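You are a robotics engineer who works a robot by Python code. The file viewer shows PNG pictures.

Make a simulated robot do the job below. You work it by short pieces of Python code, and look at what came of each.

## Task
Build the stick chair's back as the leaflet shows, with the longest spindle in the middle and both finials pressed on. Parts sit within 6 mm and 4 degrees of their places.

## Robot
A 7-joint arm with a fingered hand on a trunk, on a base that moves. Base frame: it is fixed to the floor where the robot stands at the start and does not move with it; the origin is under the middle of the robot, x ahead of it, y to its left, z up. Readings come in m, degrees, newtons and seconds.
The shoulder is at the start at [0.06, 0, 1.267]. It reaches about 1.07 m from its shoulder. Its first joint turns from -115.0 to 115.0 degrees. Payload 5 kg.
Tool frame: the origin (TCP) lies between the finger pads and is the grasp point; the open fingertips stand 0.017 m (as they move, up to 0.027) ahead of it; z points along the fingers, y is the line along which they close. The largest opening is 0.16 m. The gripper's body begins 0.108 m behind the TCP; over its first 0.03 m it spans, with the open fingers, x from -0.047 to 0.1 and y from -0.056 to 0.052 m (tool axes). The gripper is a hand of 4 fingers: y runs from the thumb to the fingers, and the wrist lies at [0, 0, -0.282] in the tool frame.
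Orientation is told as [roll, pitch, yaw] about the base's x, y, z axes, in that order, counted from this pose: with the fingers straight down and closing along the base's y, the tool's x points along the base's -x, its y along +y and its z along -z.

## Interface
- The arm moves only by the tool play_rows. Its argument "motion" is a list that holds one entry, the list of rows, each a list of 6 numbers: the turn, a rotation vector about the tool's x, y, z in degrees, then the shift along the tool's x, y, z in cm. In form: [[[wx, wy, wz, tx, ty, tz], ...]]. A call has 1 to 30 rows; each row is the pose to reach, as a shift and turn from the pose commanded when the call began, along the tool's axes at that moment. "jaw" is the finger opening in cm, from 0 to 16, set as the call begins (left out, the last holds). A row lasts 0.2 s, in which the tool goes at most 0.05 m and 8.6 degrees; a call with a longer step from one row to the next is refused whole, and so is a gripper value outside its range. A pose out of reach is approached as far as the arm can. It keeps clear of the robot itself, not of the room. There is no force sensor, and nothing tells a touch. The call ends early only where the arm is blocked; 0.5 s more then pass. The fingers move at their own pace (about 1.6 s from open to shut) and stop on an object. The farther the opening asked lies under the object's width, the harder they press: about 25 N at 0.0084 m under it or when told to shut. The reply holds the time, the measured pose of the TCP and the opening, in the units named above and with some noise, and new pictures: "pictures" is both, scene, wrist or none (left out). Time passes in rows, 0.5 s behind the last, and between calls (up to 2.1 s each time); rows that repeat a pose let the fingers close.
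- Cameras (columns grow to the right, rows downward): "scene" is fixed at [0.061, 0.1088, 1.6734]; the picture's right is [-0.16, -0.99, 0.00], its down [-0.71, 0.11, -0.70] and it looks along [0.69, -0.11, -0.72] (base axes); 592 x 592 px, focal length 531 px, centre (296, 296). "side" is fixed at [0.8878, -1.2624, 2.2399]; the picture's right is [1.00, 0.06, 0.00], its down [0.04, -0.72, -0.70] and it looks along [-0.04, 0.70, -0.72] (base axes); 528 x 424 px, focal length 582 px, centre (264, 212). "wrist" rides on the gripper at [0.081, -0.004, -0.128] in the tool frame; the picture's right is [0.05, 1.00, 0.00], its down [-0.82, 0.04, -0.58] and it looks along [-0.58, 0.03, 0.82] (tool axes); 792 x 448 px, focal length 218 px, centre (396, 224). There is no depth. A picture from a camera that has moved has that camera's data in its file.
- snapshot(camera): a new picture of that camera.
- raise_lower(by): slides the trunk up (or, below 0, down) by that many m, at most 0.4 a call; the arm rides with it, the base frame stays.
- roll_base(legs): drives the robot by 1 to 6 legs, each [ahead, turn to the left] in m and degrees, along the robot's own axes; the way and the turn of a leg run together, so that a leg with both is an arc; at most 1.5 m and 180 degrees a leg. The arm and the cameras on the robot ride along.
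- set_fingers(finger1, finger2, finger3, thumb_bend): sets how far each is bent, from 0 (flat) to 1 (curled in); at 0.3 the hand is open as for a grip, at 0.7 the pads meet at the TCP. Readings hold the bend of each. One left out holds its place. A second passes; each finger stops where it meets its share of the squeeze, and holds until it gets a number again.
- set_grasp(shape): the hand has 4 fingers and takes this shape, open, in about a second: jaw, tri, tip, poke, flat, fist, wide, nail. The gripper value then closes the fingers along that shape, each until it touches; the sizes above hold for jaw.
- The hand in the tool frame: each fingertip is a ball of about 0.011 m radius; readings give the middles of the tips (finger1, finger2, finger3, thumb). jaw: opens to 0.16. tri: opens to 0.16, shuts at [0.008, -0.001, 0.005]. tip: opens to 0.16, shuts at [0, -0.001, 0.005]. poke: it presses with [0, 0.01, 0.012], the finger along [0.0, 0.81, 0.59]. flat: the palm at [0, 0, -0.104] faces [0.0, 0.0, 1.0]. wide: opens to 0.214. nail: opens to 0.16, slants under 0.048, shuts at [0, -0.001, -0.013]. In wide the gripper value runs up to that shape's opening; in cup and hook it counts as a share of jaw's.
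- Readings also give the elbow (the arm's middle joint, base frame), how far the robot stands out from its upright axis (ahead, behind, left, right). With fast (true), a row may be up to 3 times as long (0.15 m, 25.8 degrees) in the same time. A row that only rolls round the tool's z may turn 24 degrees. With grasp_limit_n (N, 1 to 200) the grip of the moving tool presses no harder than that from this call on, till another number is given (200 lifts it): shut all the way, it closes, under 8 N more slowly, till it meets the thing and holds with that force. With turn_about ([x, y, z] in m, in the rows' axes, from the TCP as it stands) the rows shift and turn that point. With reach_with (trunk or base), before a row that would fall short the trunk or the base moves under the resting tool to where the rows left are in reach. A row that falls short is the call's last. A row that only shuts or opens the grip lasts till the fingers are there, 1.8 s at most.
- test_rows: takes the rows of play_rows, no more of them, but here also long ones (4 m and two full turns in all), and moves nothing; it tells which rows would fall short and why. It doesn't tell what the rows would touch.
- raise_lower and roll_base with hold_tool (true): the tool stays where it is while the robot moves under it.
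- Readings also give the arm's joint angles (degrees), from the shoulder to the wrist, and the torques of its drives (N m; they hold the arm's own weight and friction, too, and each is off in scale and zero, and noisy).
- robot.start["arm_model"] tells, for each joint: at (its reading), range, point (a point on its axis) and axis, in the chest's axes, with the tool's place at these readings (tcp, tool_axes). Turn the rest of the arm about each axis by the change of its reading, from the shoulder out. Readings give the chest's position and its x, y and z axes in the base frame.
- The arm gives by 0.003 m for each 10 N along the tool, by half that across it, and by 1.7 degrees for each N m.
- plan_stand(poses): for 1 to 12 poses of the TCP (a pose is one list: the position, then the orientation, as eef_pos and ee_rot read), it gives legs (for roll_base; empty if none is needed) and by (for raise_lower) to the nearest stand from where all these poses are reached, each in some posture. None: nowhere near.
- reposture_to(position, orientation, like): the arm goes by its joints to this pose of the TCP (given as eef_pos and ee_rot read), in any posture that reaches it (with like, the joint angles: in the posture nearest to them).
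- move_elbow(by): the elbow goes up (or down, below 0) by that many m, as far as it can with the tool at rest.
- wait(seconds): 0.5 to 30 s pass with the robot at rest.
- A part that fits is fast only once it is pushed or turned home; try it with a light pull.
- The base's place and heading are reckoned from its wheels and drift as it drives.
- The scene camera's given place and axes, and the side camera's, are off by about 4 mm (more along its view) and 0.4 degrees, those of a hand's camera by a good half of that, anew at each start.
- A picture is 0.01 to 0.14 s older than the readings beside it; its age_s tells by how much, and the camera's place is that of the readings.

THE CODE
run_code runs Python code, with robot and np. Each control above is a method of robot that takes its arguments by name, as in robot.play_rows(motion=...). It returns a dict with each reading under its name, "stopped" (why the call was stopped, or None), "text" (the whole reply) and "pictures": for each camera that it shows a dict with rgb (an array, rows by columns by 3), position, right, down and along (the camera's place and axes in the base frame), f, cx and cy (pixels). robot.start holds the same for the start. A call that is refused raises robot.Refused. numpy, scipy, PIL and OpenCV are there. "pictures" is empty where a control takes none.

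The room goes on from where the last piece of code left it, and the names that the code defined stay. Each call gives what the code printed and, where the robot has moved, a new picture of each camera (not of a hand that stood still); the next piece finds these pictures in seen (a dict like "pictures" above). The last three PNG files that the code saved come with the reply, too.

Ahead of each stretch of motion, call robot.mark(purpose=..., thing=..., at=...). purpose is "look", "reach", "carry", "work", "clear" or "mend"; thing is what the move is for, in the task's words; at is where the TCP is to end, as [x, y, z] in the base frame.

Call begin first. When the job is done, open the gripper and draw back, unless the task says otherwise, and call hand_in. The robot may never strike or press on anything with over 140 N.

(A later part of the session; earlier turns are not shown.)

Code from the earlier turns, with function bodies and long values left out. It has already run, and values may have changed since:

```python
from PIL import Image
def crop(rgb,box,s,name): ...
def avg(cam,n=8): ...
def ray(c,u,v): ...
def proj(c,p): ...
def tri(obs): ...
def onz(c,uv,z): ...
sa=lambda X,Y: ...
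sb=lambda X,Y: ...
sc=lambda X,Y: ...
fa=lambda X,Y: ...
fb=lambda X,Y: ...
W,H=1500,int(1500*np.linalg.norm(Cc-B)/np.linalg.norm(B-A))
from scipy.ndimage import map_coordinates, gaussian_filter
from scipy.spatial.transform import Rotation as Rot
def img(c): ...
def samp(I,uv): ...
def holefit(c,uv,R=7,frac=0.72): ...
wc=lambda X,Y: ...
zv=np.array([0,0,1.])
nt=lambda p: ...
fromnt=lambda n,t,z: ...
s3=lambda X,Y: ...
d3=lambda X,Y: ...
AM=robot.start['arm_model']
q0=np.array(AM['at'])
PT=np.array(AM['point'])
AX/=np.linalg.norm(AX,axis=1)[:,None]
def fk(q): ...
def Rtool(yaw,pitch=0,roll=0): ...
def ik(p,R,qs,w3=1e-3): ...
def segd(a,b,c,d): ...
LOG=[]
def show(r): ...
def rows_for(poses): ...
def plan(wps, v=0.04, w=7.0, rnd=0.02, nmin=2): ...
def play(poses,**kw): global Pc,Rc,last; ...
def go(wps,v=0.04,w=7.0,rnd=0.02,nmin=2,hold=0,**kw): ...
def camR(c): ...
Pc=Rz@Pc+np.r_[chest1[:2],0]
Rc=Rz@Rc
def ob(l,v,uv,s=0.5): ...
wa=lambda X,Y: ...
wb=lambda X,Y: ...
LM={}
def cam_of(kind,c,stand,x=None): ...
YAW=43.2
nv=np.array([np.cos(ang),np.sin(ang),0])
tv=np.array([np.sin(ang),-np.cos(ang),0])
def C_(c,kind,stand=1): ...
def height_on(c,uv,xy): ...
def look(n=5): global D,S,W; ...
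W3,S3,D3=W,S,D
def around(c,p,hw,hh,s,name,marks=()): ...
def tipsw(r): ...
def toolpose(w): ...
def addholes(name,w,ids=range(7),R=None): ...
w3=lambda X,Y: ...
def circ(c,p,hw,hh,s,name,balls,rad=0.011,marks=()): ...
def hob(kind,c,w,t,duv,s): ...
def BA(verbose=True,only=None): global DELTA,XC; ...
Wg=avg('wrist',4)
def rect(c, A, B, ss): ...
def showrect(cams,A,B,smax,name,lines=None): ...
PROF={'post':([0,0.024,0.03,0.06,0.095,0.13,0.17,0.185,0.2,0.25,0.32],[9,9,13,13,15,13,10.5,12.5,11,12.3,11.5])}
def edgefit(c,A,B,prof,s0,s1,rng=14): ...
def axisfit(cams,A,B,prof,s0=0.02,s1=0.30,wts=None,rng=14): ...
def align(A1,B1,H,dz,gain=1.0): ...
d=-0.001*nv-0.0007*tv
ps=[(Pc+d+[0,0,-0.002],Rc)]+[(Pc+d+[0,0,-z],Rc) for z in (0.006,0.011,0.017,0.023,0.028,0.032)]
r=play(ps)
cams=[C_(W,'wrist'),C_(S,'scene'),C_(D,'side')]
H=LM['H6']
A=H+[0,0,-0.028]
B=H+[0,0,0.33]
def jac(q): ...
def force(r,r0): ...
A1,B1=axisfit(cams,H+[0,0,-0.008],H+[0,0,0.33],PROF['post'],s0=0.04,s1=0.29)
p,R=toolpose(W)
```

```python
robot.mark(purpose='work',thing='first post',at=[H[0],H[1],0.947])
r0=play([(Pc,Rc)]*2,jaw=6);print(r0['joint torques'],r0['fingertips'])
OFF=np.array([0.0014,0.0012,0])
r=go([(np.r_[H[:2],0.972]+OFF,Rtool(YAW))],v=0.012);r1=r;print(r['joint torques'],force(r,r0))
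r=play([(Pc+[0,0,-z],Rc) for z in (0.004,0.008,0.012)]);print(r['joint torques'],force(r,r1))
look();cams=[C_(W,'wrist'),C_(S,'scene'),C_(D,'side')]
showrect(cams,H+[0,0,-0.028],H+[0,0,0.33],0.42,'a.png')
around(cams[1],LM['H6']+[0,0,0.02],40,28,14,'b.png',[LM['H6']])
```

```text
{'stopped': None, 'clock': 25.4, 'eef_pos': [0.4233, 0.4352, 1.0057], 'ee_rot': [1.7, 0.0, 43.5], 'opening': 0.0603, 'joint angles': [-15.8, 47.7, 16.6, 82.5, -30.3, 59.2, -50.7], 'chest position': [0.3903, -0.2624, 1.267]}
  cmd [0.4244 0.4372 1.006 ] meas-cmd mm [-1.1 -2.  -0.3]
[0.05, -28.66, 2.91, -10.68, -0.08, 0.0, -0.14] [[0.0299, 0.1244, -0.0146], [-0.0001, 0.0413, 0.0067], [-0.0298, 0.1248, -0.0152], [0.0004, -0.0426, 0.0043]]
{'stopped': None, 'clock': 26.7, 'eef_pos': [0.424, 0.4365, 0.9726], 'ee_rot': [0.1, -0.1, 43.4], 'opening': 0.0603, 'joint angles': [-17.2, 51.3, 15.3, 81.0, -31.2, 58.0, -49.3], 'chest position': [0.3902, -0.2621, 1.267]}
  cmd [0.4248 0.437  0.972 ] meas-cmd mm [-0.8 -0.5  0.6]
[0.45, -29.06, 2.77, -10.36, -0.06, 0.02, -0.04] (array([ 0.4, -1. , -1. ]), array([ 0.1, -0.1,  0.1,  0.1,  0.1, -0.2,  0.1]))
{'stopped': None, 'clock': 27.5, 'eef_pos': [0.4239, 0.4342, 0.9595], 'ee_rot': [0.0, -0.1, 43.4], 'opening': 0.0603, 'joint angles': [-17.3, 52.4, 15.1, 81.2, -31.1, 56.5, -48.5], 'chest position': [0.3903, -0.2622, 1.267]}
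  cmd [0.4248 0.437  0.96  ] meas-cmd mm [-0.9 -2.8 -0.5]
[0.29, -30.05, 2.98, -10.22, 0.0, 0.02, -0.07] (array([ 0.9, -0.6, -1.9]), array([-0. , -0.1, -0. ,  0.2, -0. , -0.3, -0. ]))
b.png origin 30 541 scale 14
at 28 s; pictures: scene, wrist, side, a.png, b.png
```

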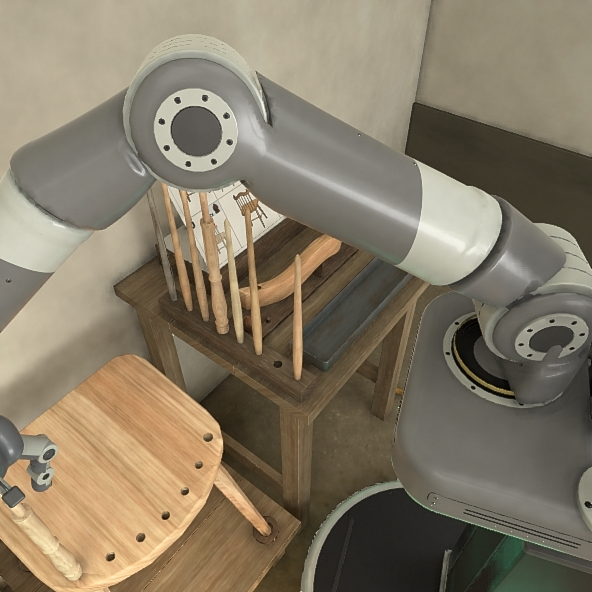

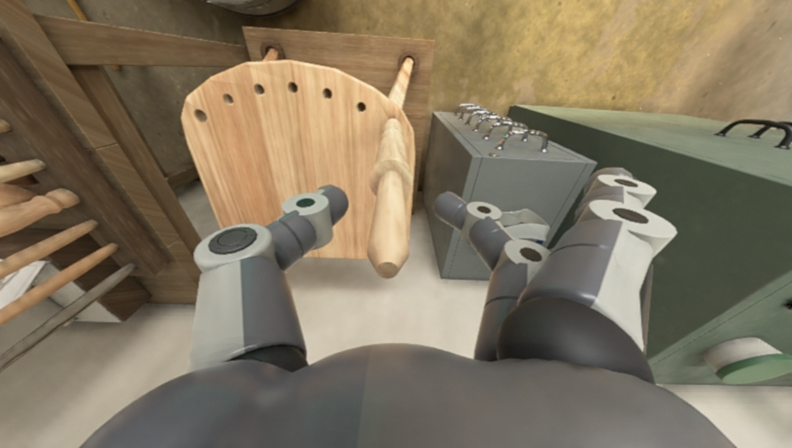

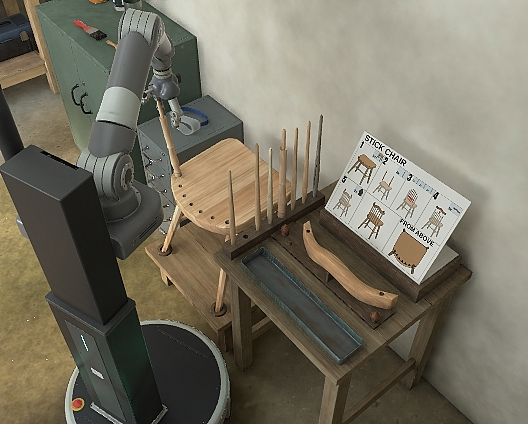

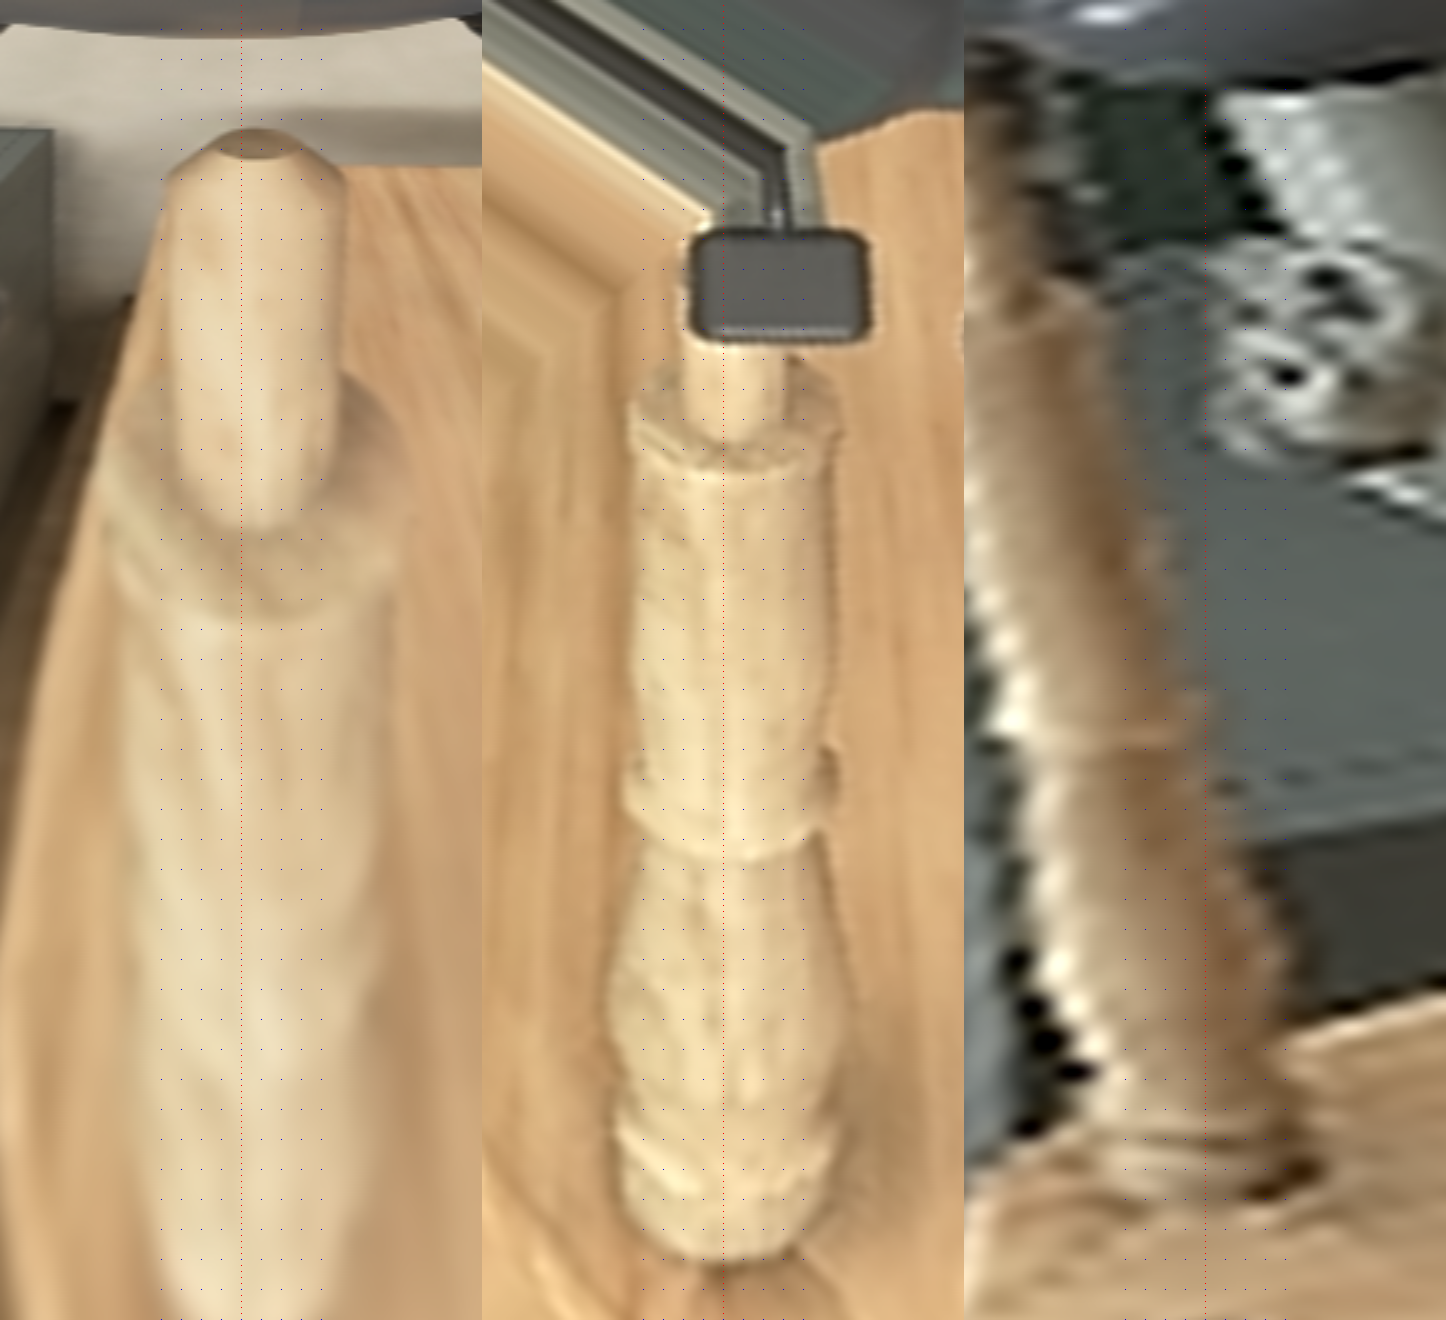

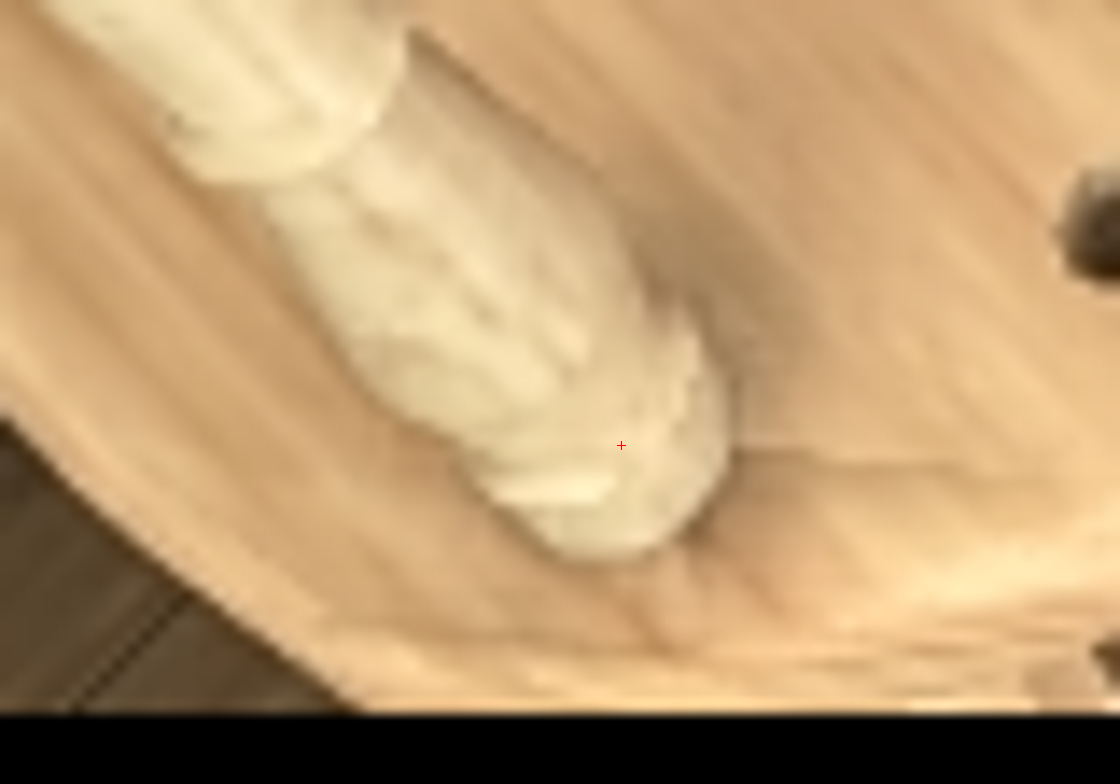

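```python
A=H+[0,0,-0.028]+0.0025*nv;B=H+[0,0,0.33]-0.03*nv
def axisfit2(cams,A,B,prof,s0=0.02,s1=0.30,it=2):
    for k in range(it):
        Ma=[];ya=[];yb=[]
        for j,c in enumerate(cams):
            a,b,e,q,okf=edgefit(c,A,B,prof,s0,s1);Ma.append(e[:2]);ya.append(a);yb.append(b)
            if k==it-1: print('  cam',j,'tip %.1f top %.1f'%(a*1e3,b*1e3),'e(n,t)',nt(e)[:2].round(2),'q %.2f ok %.2f'%(q,okf))
        A=A+np.r_[np.linalg.lstsq(np.array(Ma),np.array(ya),rcond=None)[0],0];B=B+np.r_[np.linalg.lstsq(np.array(Ma),np.array(yb),rcond=None)[0],0]
    return A,B
A1,B1=axisfit2(cams,A,B,PROF['post'],0.04,0.32,3);a=nt(B1-A1);print(nt(A1-H),nt(B1-H),np.degrees(np.arctan(a[:2]/a[2])))
showrect(cams,A1,B1,0.43,'a.png')
def leaf(c,box,s):
    u=np.linspace(box[0],box[2],int(s*(box[2]-box[0])*1.41));v=np.linspace(box[1],box[3],int(s*(box[3]-box[1])))
    P_=LM['L0']+u[None,:,None]*(LM['L1']-LM['L0'])+v[:,None,None]*(LM['L3']-LM['L0']);uv=proj(c,P_);I=img(c)
    return np.clip(np.stack([map_coordinates(I[...,k],[uv[...,1]-0.5,uv[...,0]-0.5],order=3) for k in range(3)],-1),0,255).astype(np.uint8)
Image.fromarray(np.concatenate([leaf(C_(w,'wrist'),(0.62,0.55,1,1),1300) for w in (W3,Wg)],1)).save('b.png')
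Image.fromarray(leaf(C_(W3,'wrist'),(0,0,1,1),1000)).save('c.png')
```

```text
cam 0 tip 0.5 top 0.5 e(n,t) [0.01 1.  ] q 0.57 ok 1.00
  cam 1 tip -0.2 top -0.5 e(n,t) [-0.01  1.  ] q 0.67 ok 1.00
  cam 2 tip 0.0 top -0.2 e(n,t) [0.92 0.39] q 0.58 ok 1.00
[ 0.0033  0.0008 -0.028 ] [-0.033   0.0021  0.33  ] [-5.7806  0.1954]
at 28 s; pictures: a.png, b.png, c.png
```

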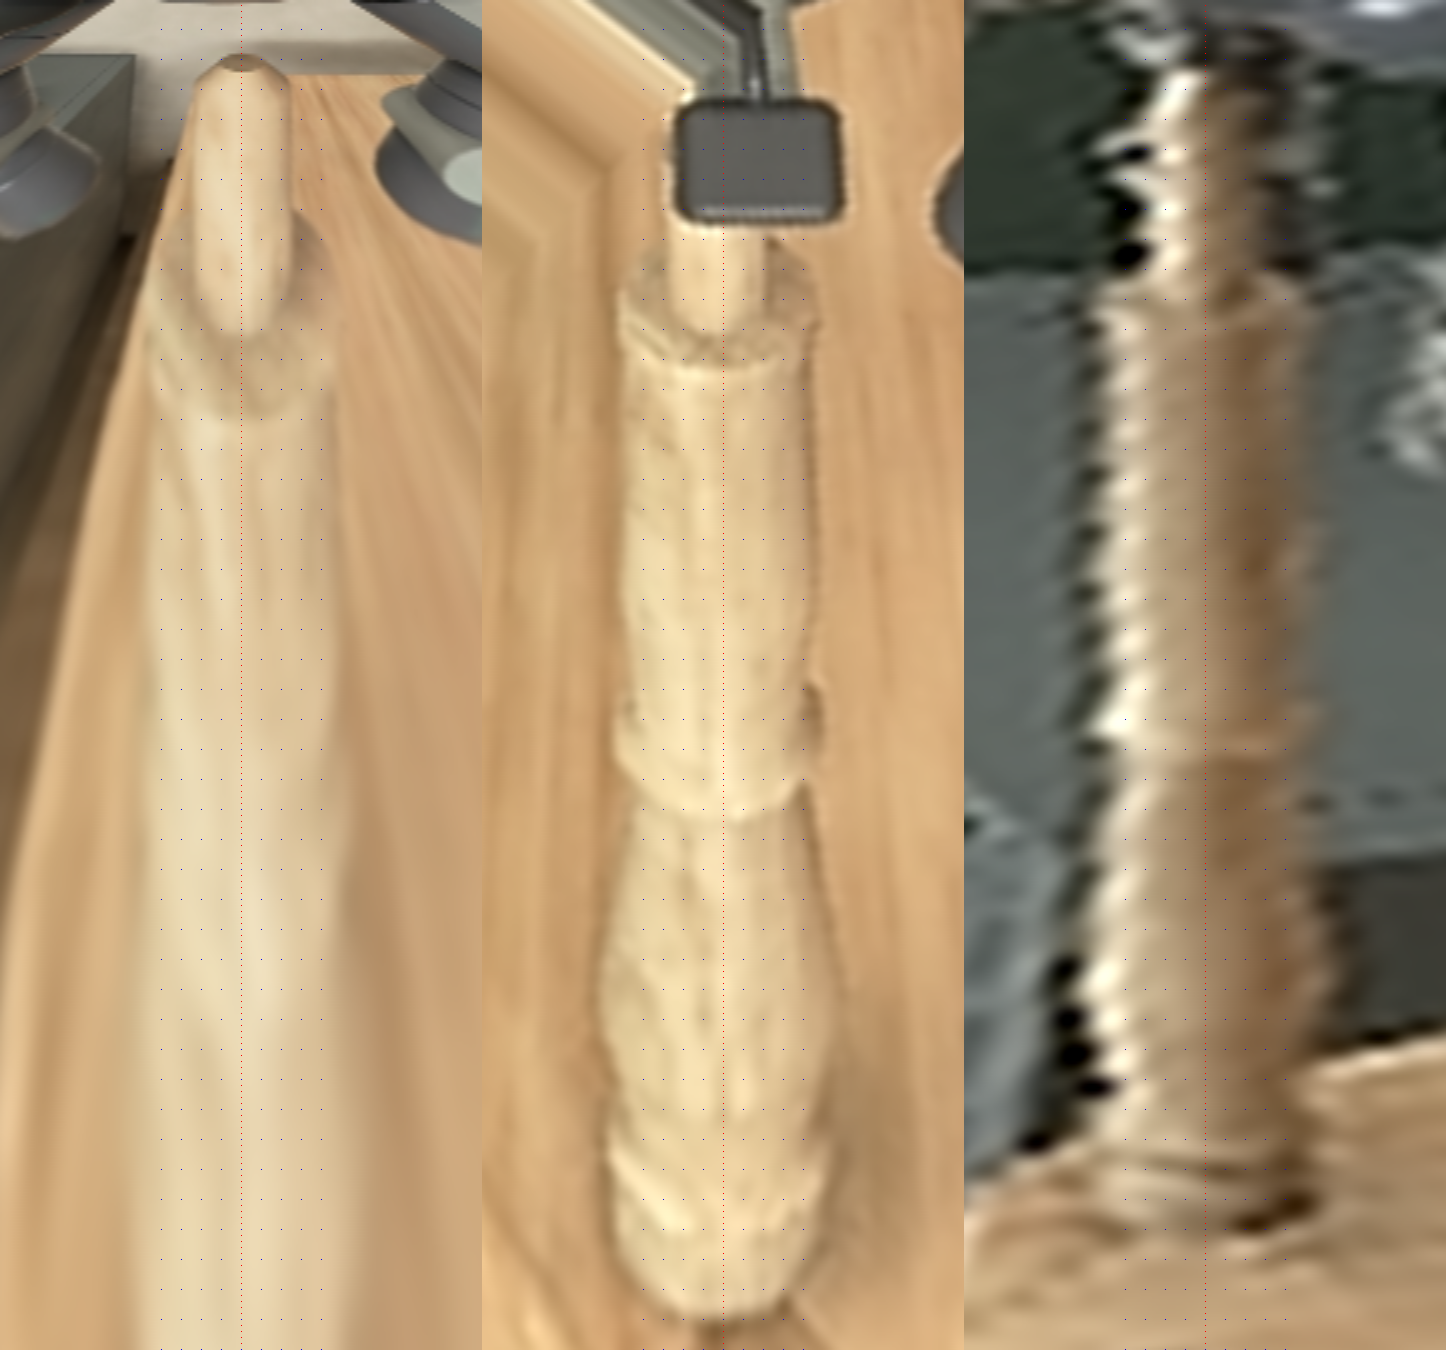

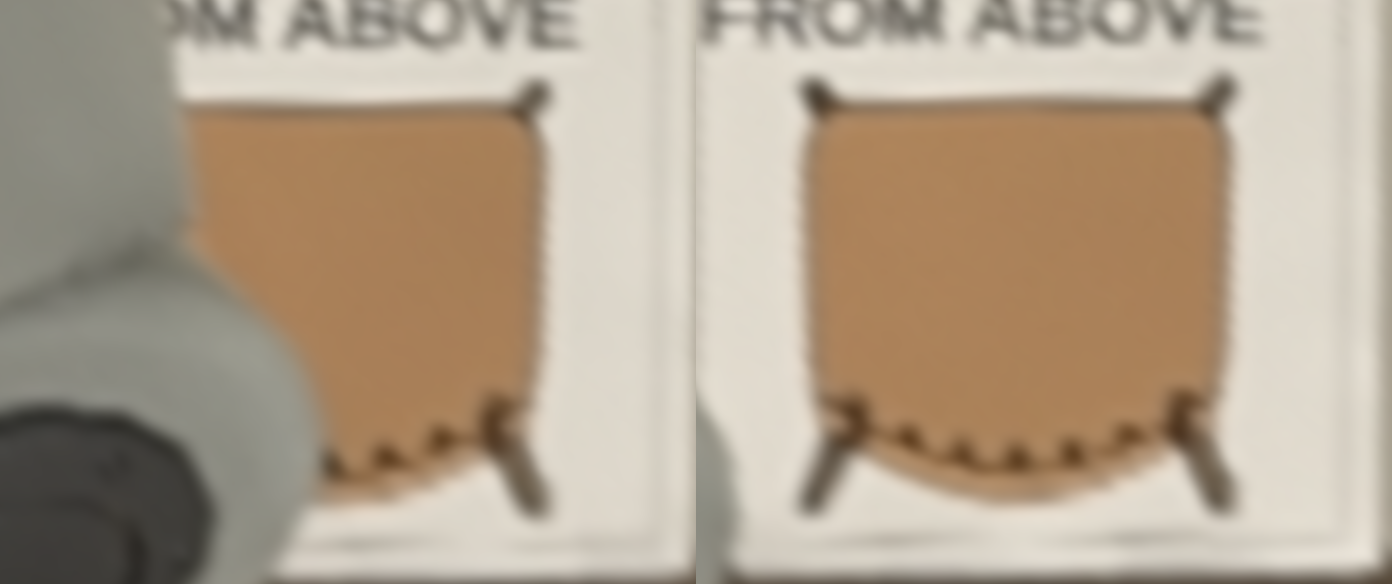

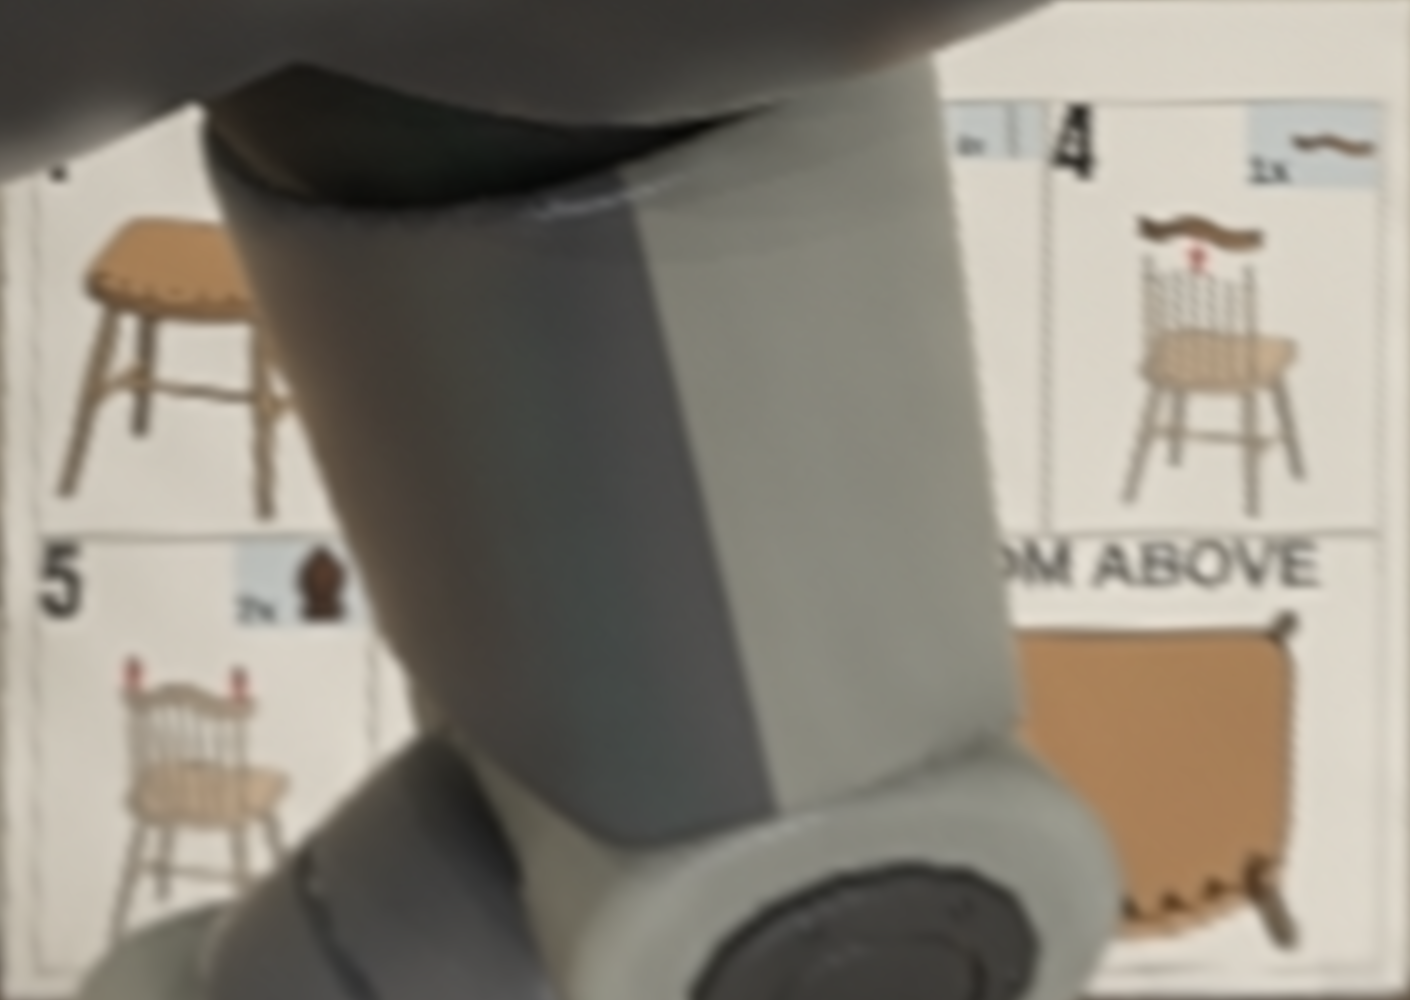

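```python
RAKE=5.8
def rake(): 
    Q=Rot.from_rotvec(np.radians(RAKE)*tv).as_matrix();return Q,Q@zv
QR,av=rake()
Wb,Sb,Db=W,S,D
r1=go([(H+(0.381-0.104+0.004)*av+OFF,QR@Rtool(YAW))],v=0.015)
r=play([(Pc-z*av,Rc) for z in (0.004,0.008,0.012)]);print(r['joint torques'],force(r,r1))
look();cams=[C_(W,'wrist'),C_(S,'scene'),C_(D,'side')]
print(nt(toolpose(W)[0]-Pc),(toolpose(W)[0]-H)@av)
showrect([C_(Sb,'scene'),cams[1],cams[2]],H-0.028*av,H+0.33*av,0.43,'a.png')
```

```text
{'stopped': None, 'clock': 28.8, 'eef_pos': [0.4021, 0.4152, 0.9511], 'ee_rot': [0.2, -6.1, 43.5], 'opening': 0.0603, 'joint angles': [-22.8, 48.5, 11.6, 90.2, -32.8, 46.1, -36.9], 'chest position': [0.39, -0.2624, 1.267]}
  cmd [0.4041 0.4176 0.9507] meas-cmd mm [-2.  -2.4  0.4]
{'stopped': None, 'clock': 29.7, 'eef_pos': [0.4031, 0.4168, 0.9378], 'ee_rot': [0.2, -6.0, 43.5], 'opening': 0.0603, 'joint angles': [-23.0, 49.9, 11.3, 89.7, -32.9, 45.2, -36.4], 'chest position': [0.3903, -0.2623, 1.267]}
  cmd [0.405  0.4184 0.9388] meas-cmd mm [-1.9 -1.6 -1. ]
[0.23, -27.95, 2.0, -9.42, -0.22, -0.1, -0.04] (array([-0. ,  0.2,  0.1]), array([-0.2, -0. , -0.2, -0. ,  0.1, -0. , -0. ]))
[-0.0016 -0.0017  0.0002] 0.26913192335503744
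at 30 s; pictures: scene, wrist, side, a.png
```

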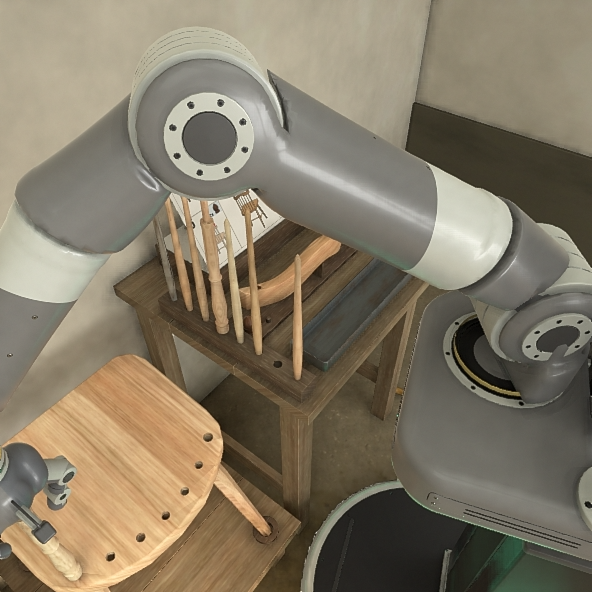

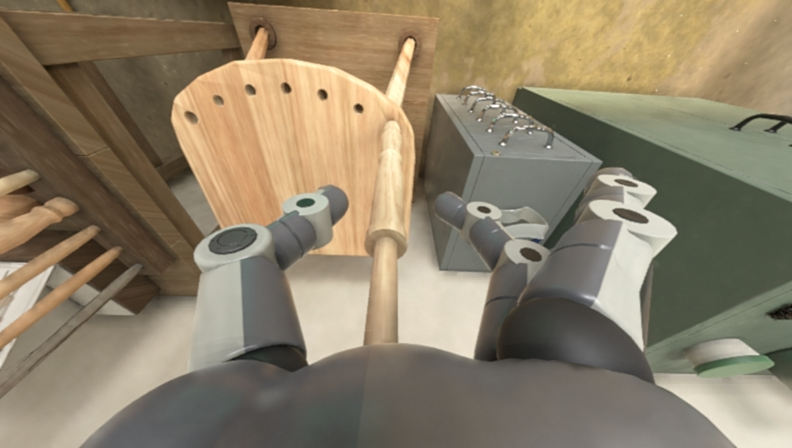

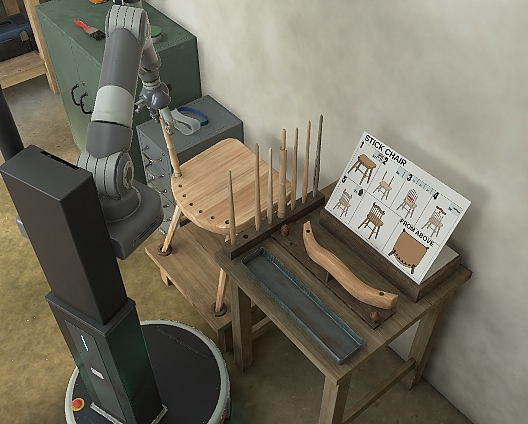

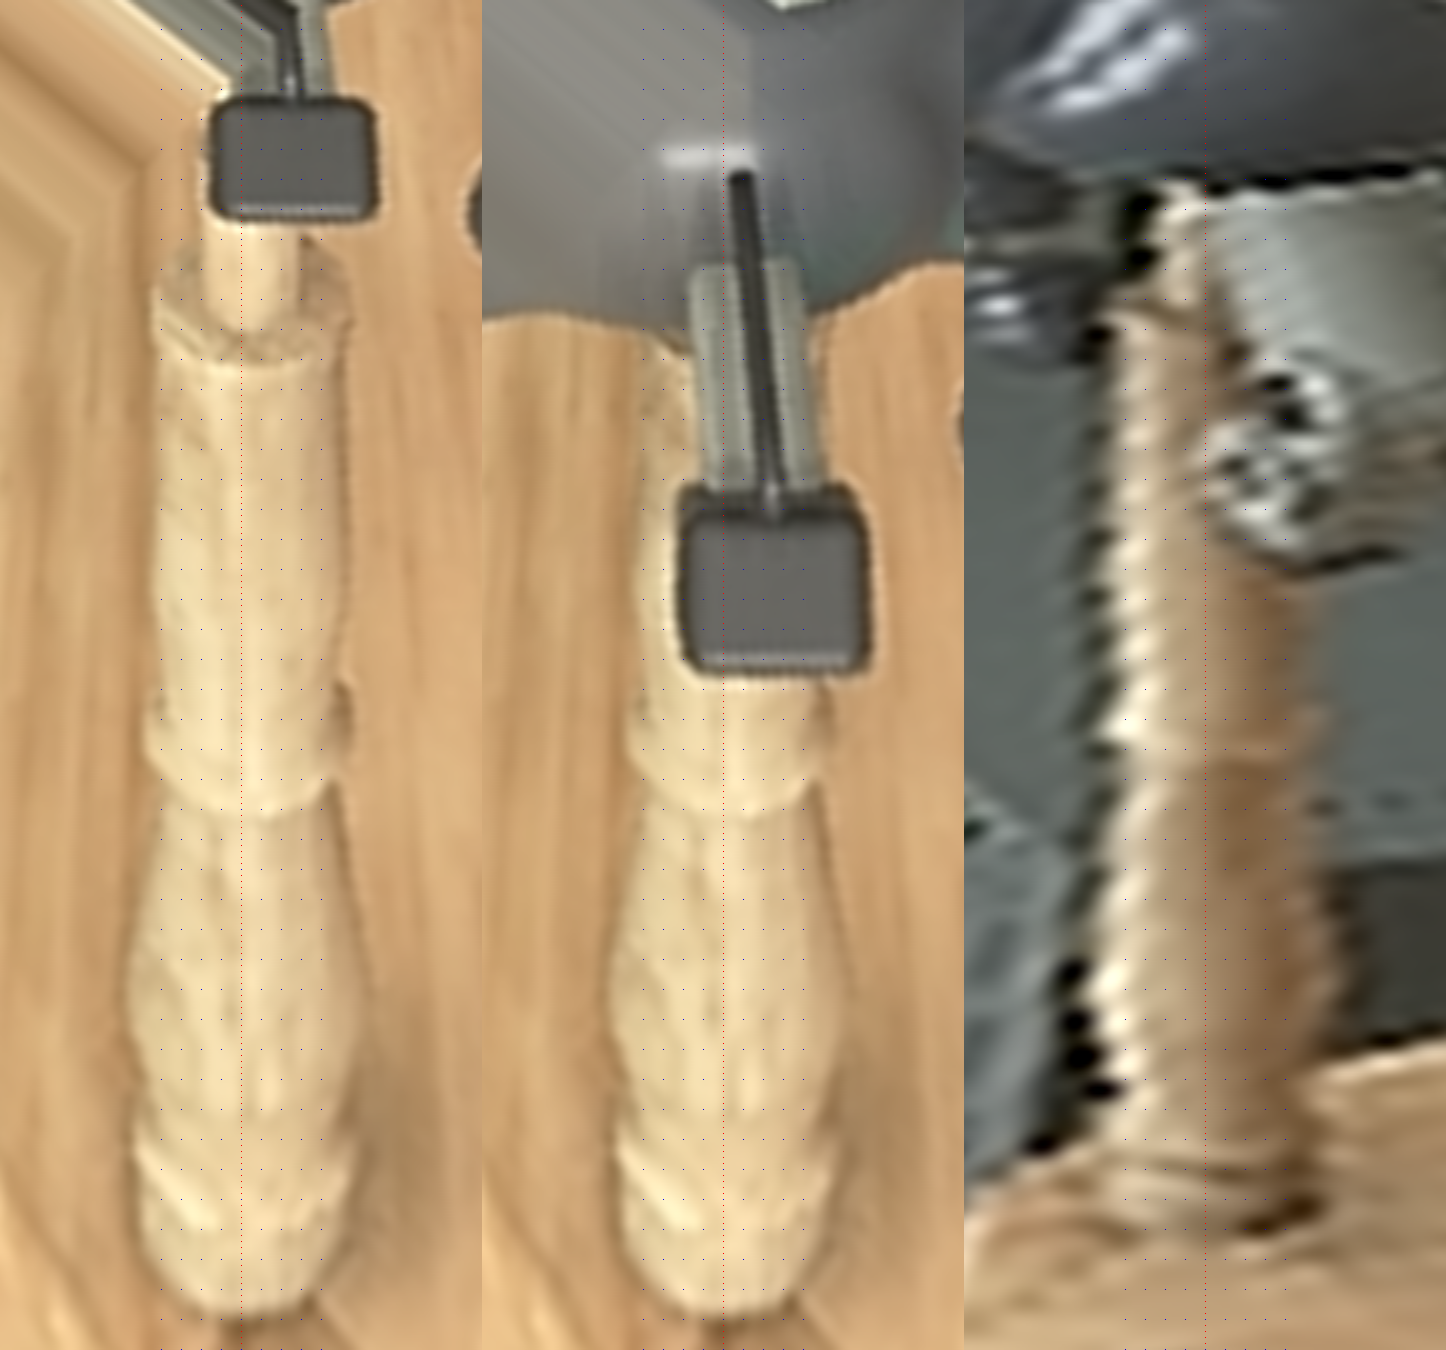

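```python
r=play([(Pc-z*av,Rc) for z in (0.003,0.006,0.008)]);print(r['joint torques'],force(r,r1))
look();cams=[C_(W,'wrist'),C_(S,'scene'),C_(D,'side')]
print(nt(toolpose(W)[0]-Pc),(toolpose(W)[0]-H)@av)
showrect([C_(Sb,'scene'),cams[1],cams[0]],H-0.028*av,H+0.33*av,0.43,'a.png')
```

```text
{'stopped': None, 'clock': 30.4, 'eef_pos': [0.4034, 0.418, 0.9359], 'ee_rot': [0.3, -6.0, 43.4], 'opening': 0.0603, 'joint angles': [-23.0, 50.3, 11.2, 89.5, -32.9, 44.7, -36.2], 'chest position': [0.3904, -0.263, 1.2682]}
  cmd [0.4056 0.419  0.9308] meas-cmd mm [-2.2 -1.   5.1]
[0.12, -20.63, 0.76, -6.37, -0.19, -0.05, -0.06] (array([-1.1,  0.8, 12.5]), array([-0.6, -0. , -0.5, -0.1,  0. ,  0.1, -0. ]))
[-0.0024 -0.0022  0.0045] 0.2655711584820845
at 30 s; pictures: scene, wrist, side, a.png
```

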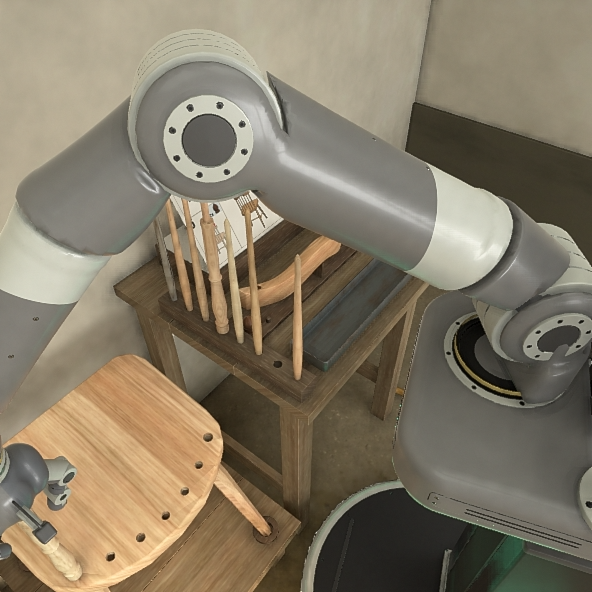

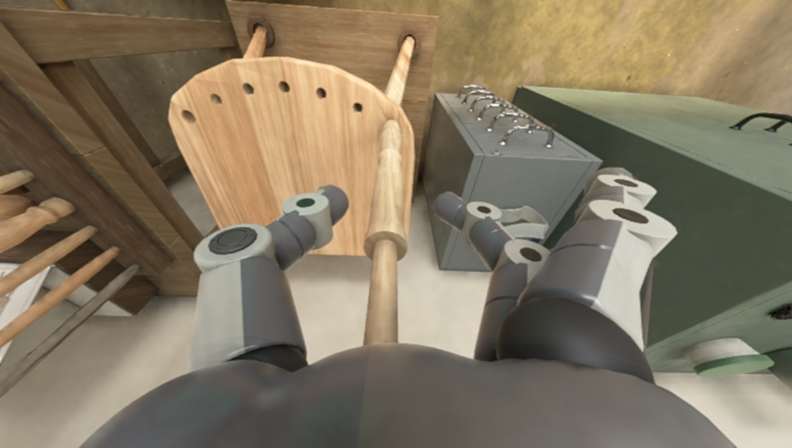

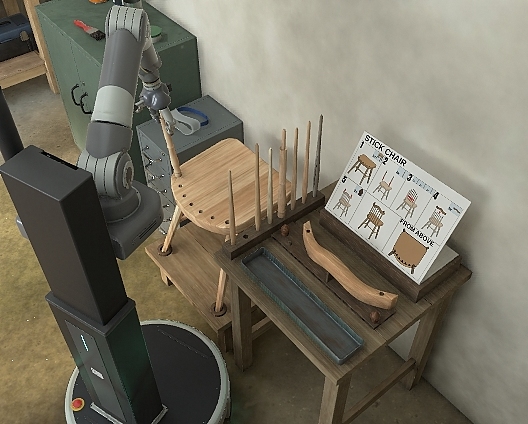

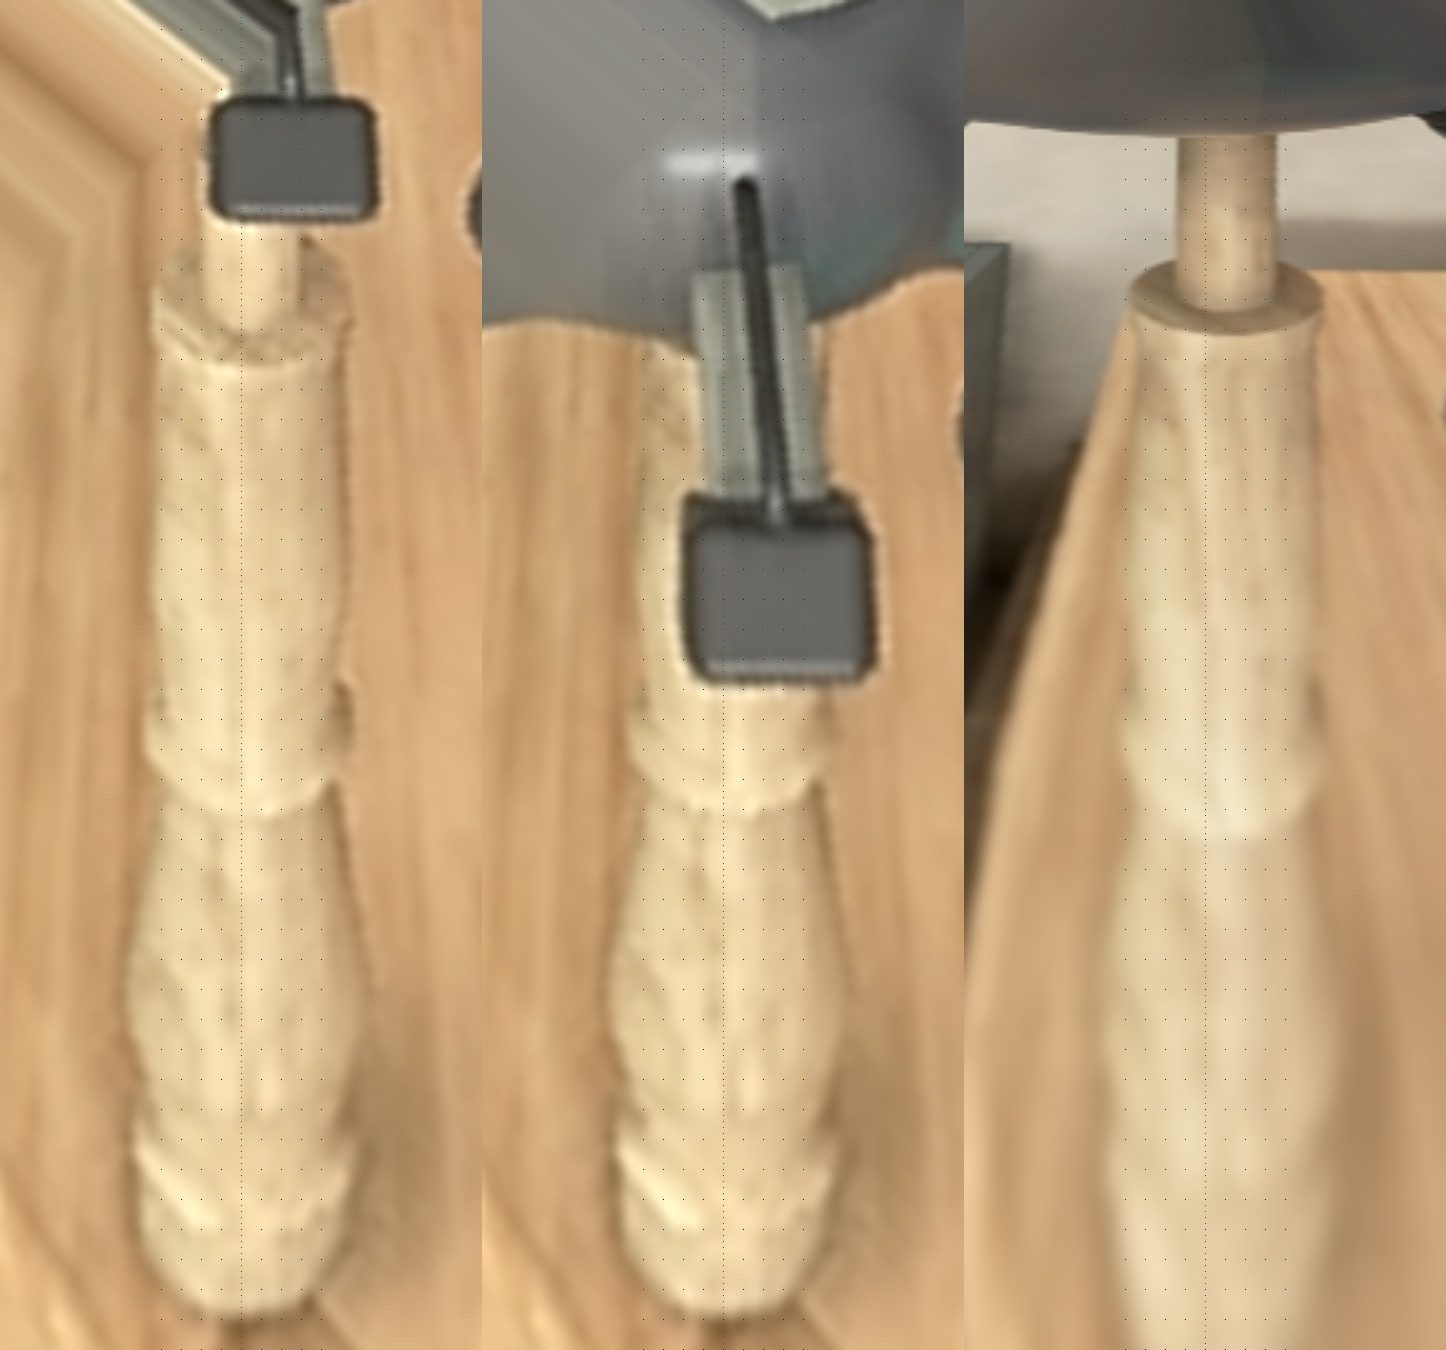

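```python
r=play([(Pc-z*av,Rc) for z in (0.004,0.007)]);print(r['joint torques'],force(r,r1))
look();cams=[C_(W,'wrist'),C_(S,'scene'),C_(D,'side')]
print(nt(toolpose(W)[0]-Pc),(toolpose(W)[0]-H)@av)
showrect([C_(Sb,'scene'),cams[1],cams[0]],H-0.028*av,H+0.33*av,0.43,'a.png')
```

```text
{'stopped': None, 'clock': 31.1, 'eef_pos': [0.4027, 0.4194, 0.9352], 'ee_rot': [0.4, -6.3, 43.5], 'opening': 0.0603, 'joint angles': [-23.1, 50.5, 11.2, 89.1, -32.9, 44.6, -36.1], 'chest position': [0.3916, -0.2632, 1.2673]}
  cmd [0.4061 0.4195 0.9238] meas-cmd mm [-3.4 -0.1 11.4]
[0.81, -13.8, -0.1, -3.38, -0.09, 0.18, -0.15] (array([-2.1,  0.7, 23.6]), array([-0.3,  0. , -0.3, -0.2,  0.1,  0.2, -0.1]))
[-0.0016 -0.0034  0.0122] 0.26614315098674185
at 31 s; pictures: scene, wrist, side, a.png
```

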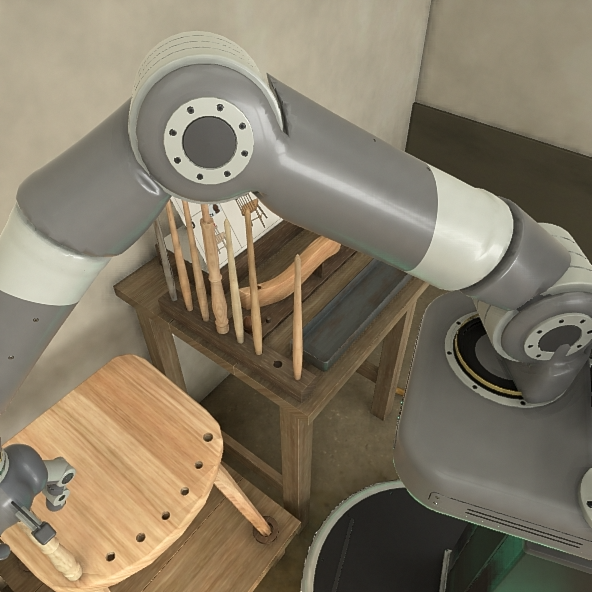

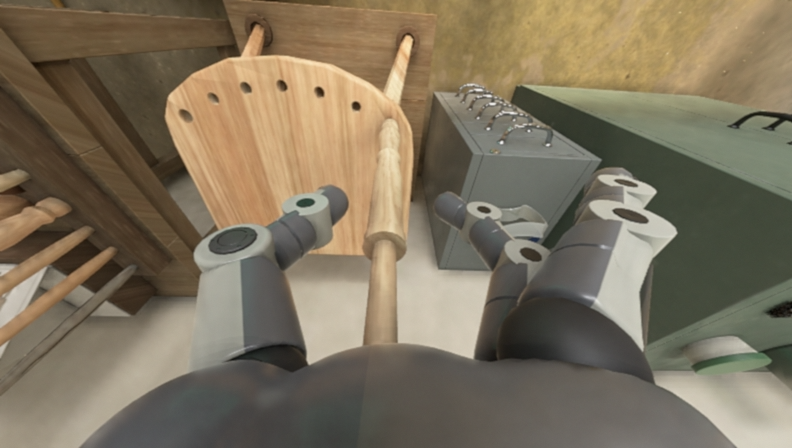

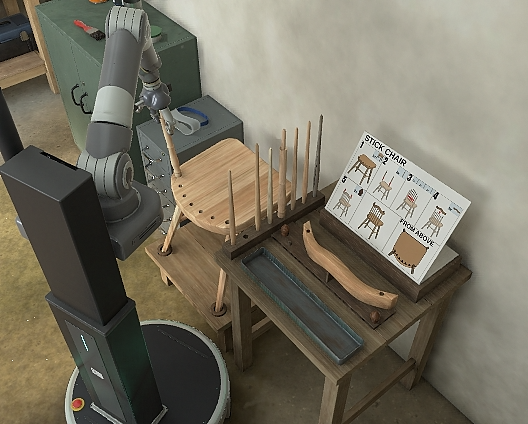

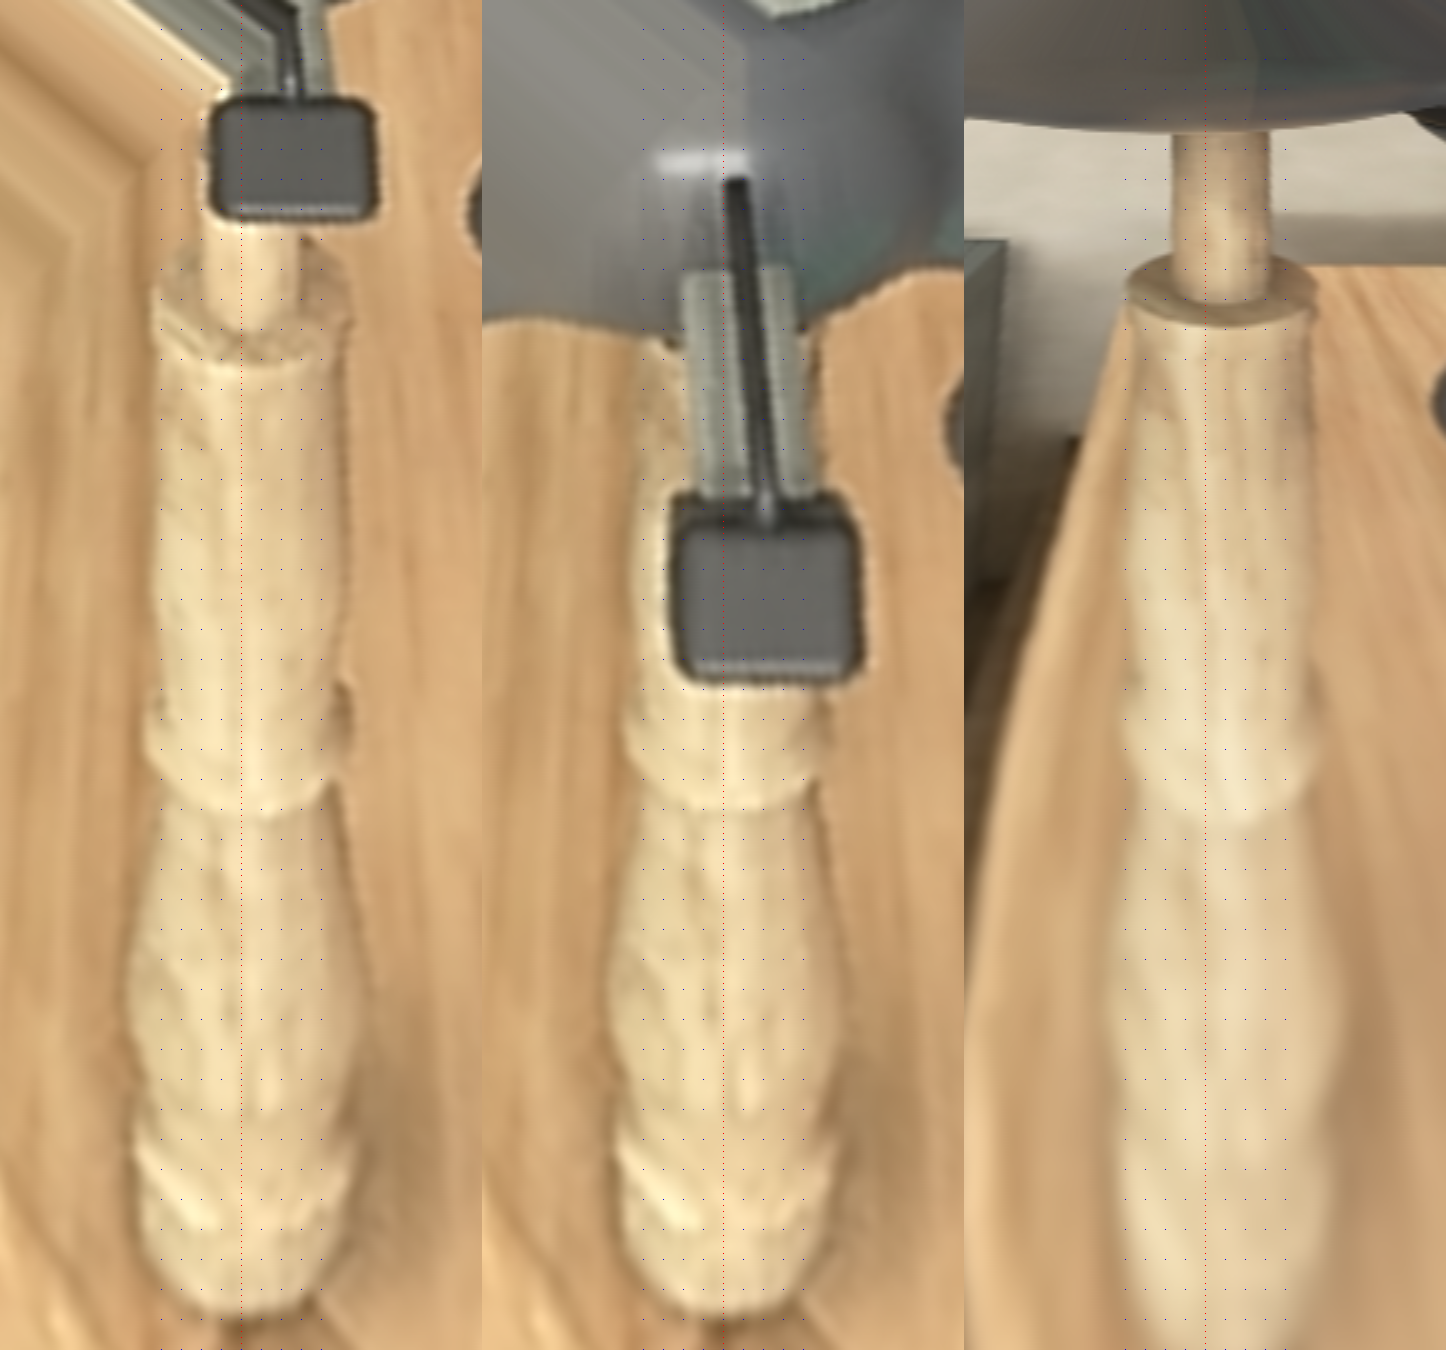

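```python
r1=go([(H+0.275*av+OFF+0.001*tv,None)],v=0.01,jaw=3.5)
r1=play([(Pc,Rc)]*2,jaw=0,grasp_limit_n=12)
Sb=avg('scene',4)
r=play([(Pc+z*av,Rc) for z in (0.003,0.006)]);print(r['joint torques'],force(r,r1))
look();cams=[C_(W,'wrist'),C_(S,'scene'),C_(D,'side')]
showrect([C_(Sb,'scene'),cams[1],cams[0]],H-0.028*av,H+0.33*av,0.43,'a.png')
```

```text
{'stopped': None, 'clock': 32.4, 'eef_pos': [0.4036, 0.416, 0.9452], 'ee_rot': [0.1, -5.9, 43.4], 'opening': 0.0345, 'joint angles': [-22.9, 49.1, 11.5, 90.1, -32.8, 45.7, -36.7], 'chest position': [0.3919, -0.2616, 1.2668]}
  cmd [0.4052 0.4173 0.9447] meas-cmd mm [-1.6 -1.3  0.5]
{'stopped': None, 'clock': 34.1, 'eef_pos': [0.4035, 0.416, 0.9447], 'ee_rot': [0.1, -5.9, 43.4], 'opening': 0.02, 'joint angles': [-22.9, 49.1, 11.4, 90.1, -32.8, 45.6, -36.7], 'chest position': [0.3918, -0.2615, 1.2669]}
  cmd [0.4052 0.4173 0.9447] meas-cmd mm [-1.7 -1.3 -0. ]
{'stopped': None, 'clock': 35.0, 'eef_pos': [0.4037, 0.416, 0.951], 'ee_rot': [0.1, -5.9, 43.4], 'opening': 0.02, 'joint angles': [-22.8, 48.5, 11.6, 90.2, -32.8, 46.2, -37.0], 'chest position': [0.3918, -0.2615, 1.2669]}
  cmd [0.4048 0.4169 0.9507] meas-cmd mm [-1.1 -0.9  0.3]
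[0.16, -28.35, 1.76, -10.25, -0.24, -0.01, -0.13] (array([-0.4,  0.2,  0.4]), array([-0.4,  0. , -0.3, -0.1, -0. ,  0.2, -0. ]))
at 35 s; pictures: scene, wrist, side, a.png
```

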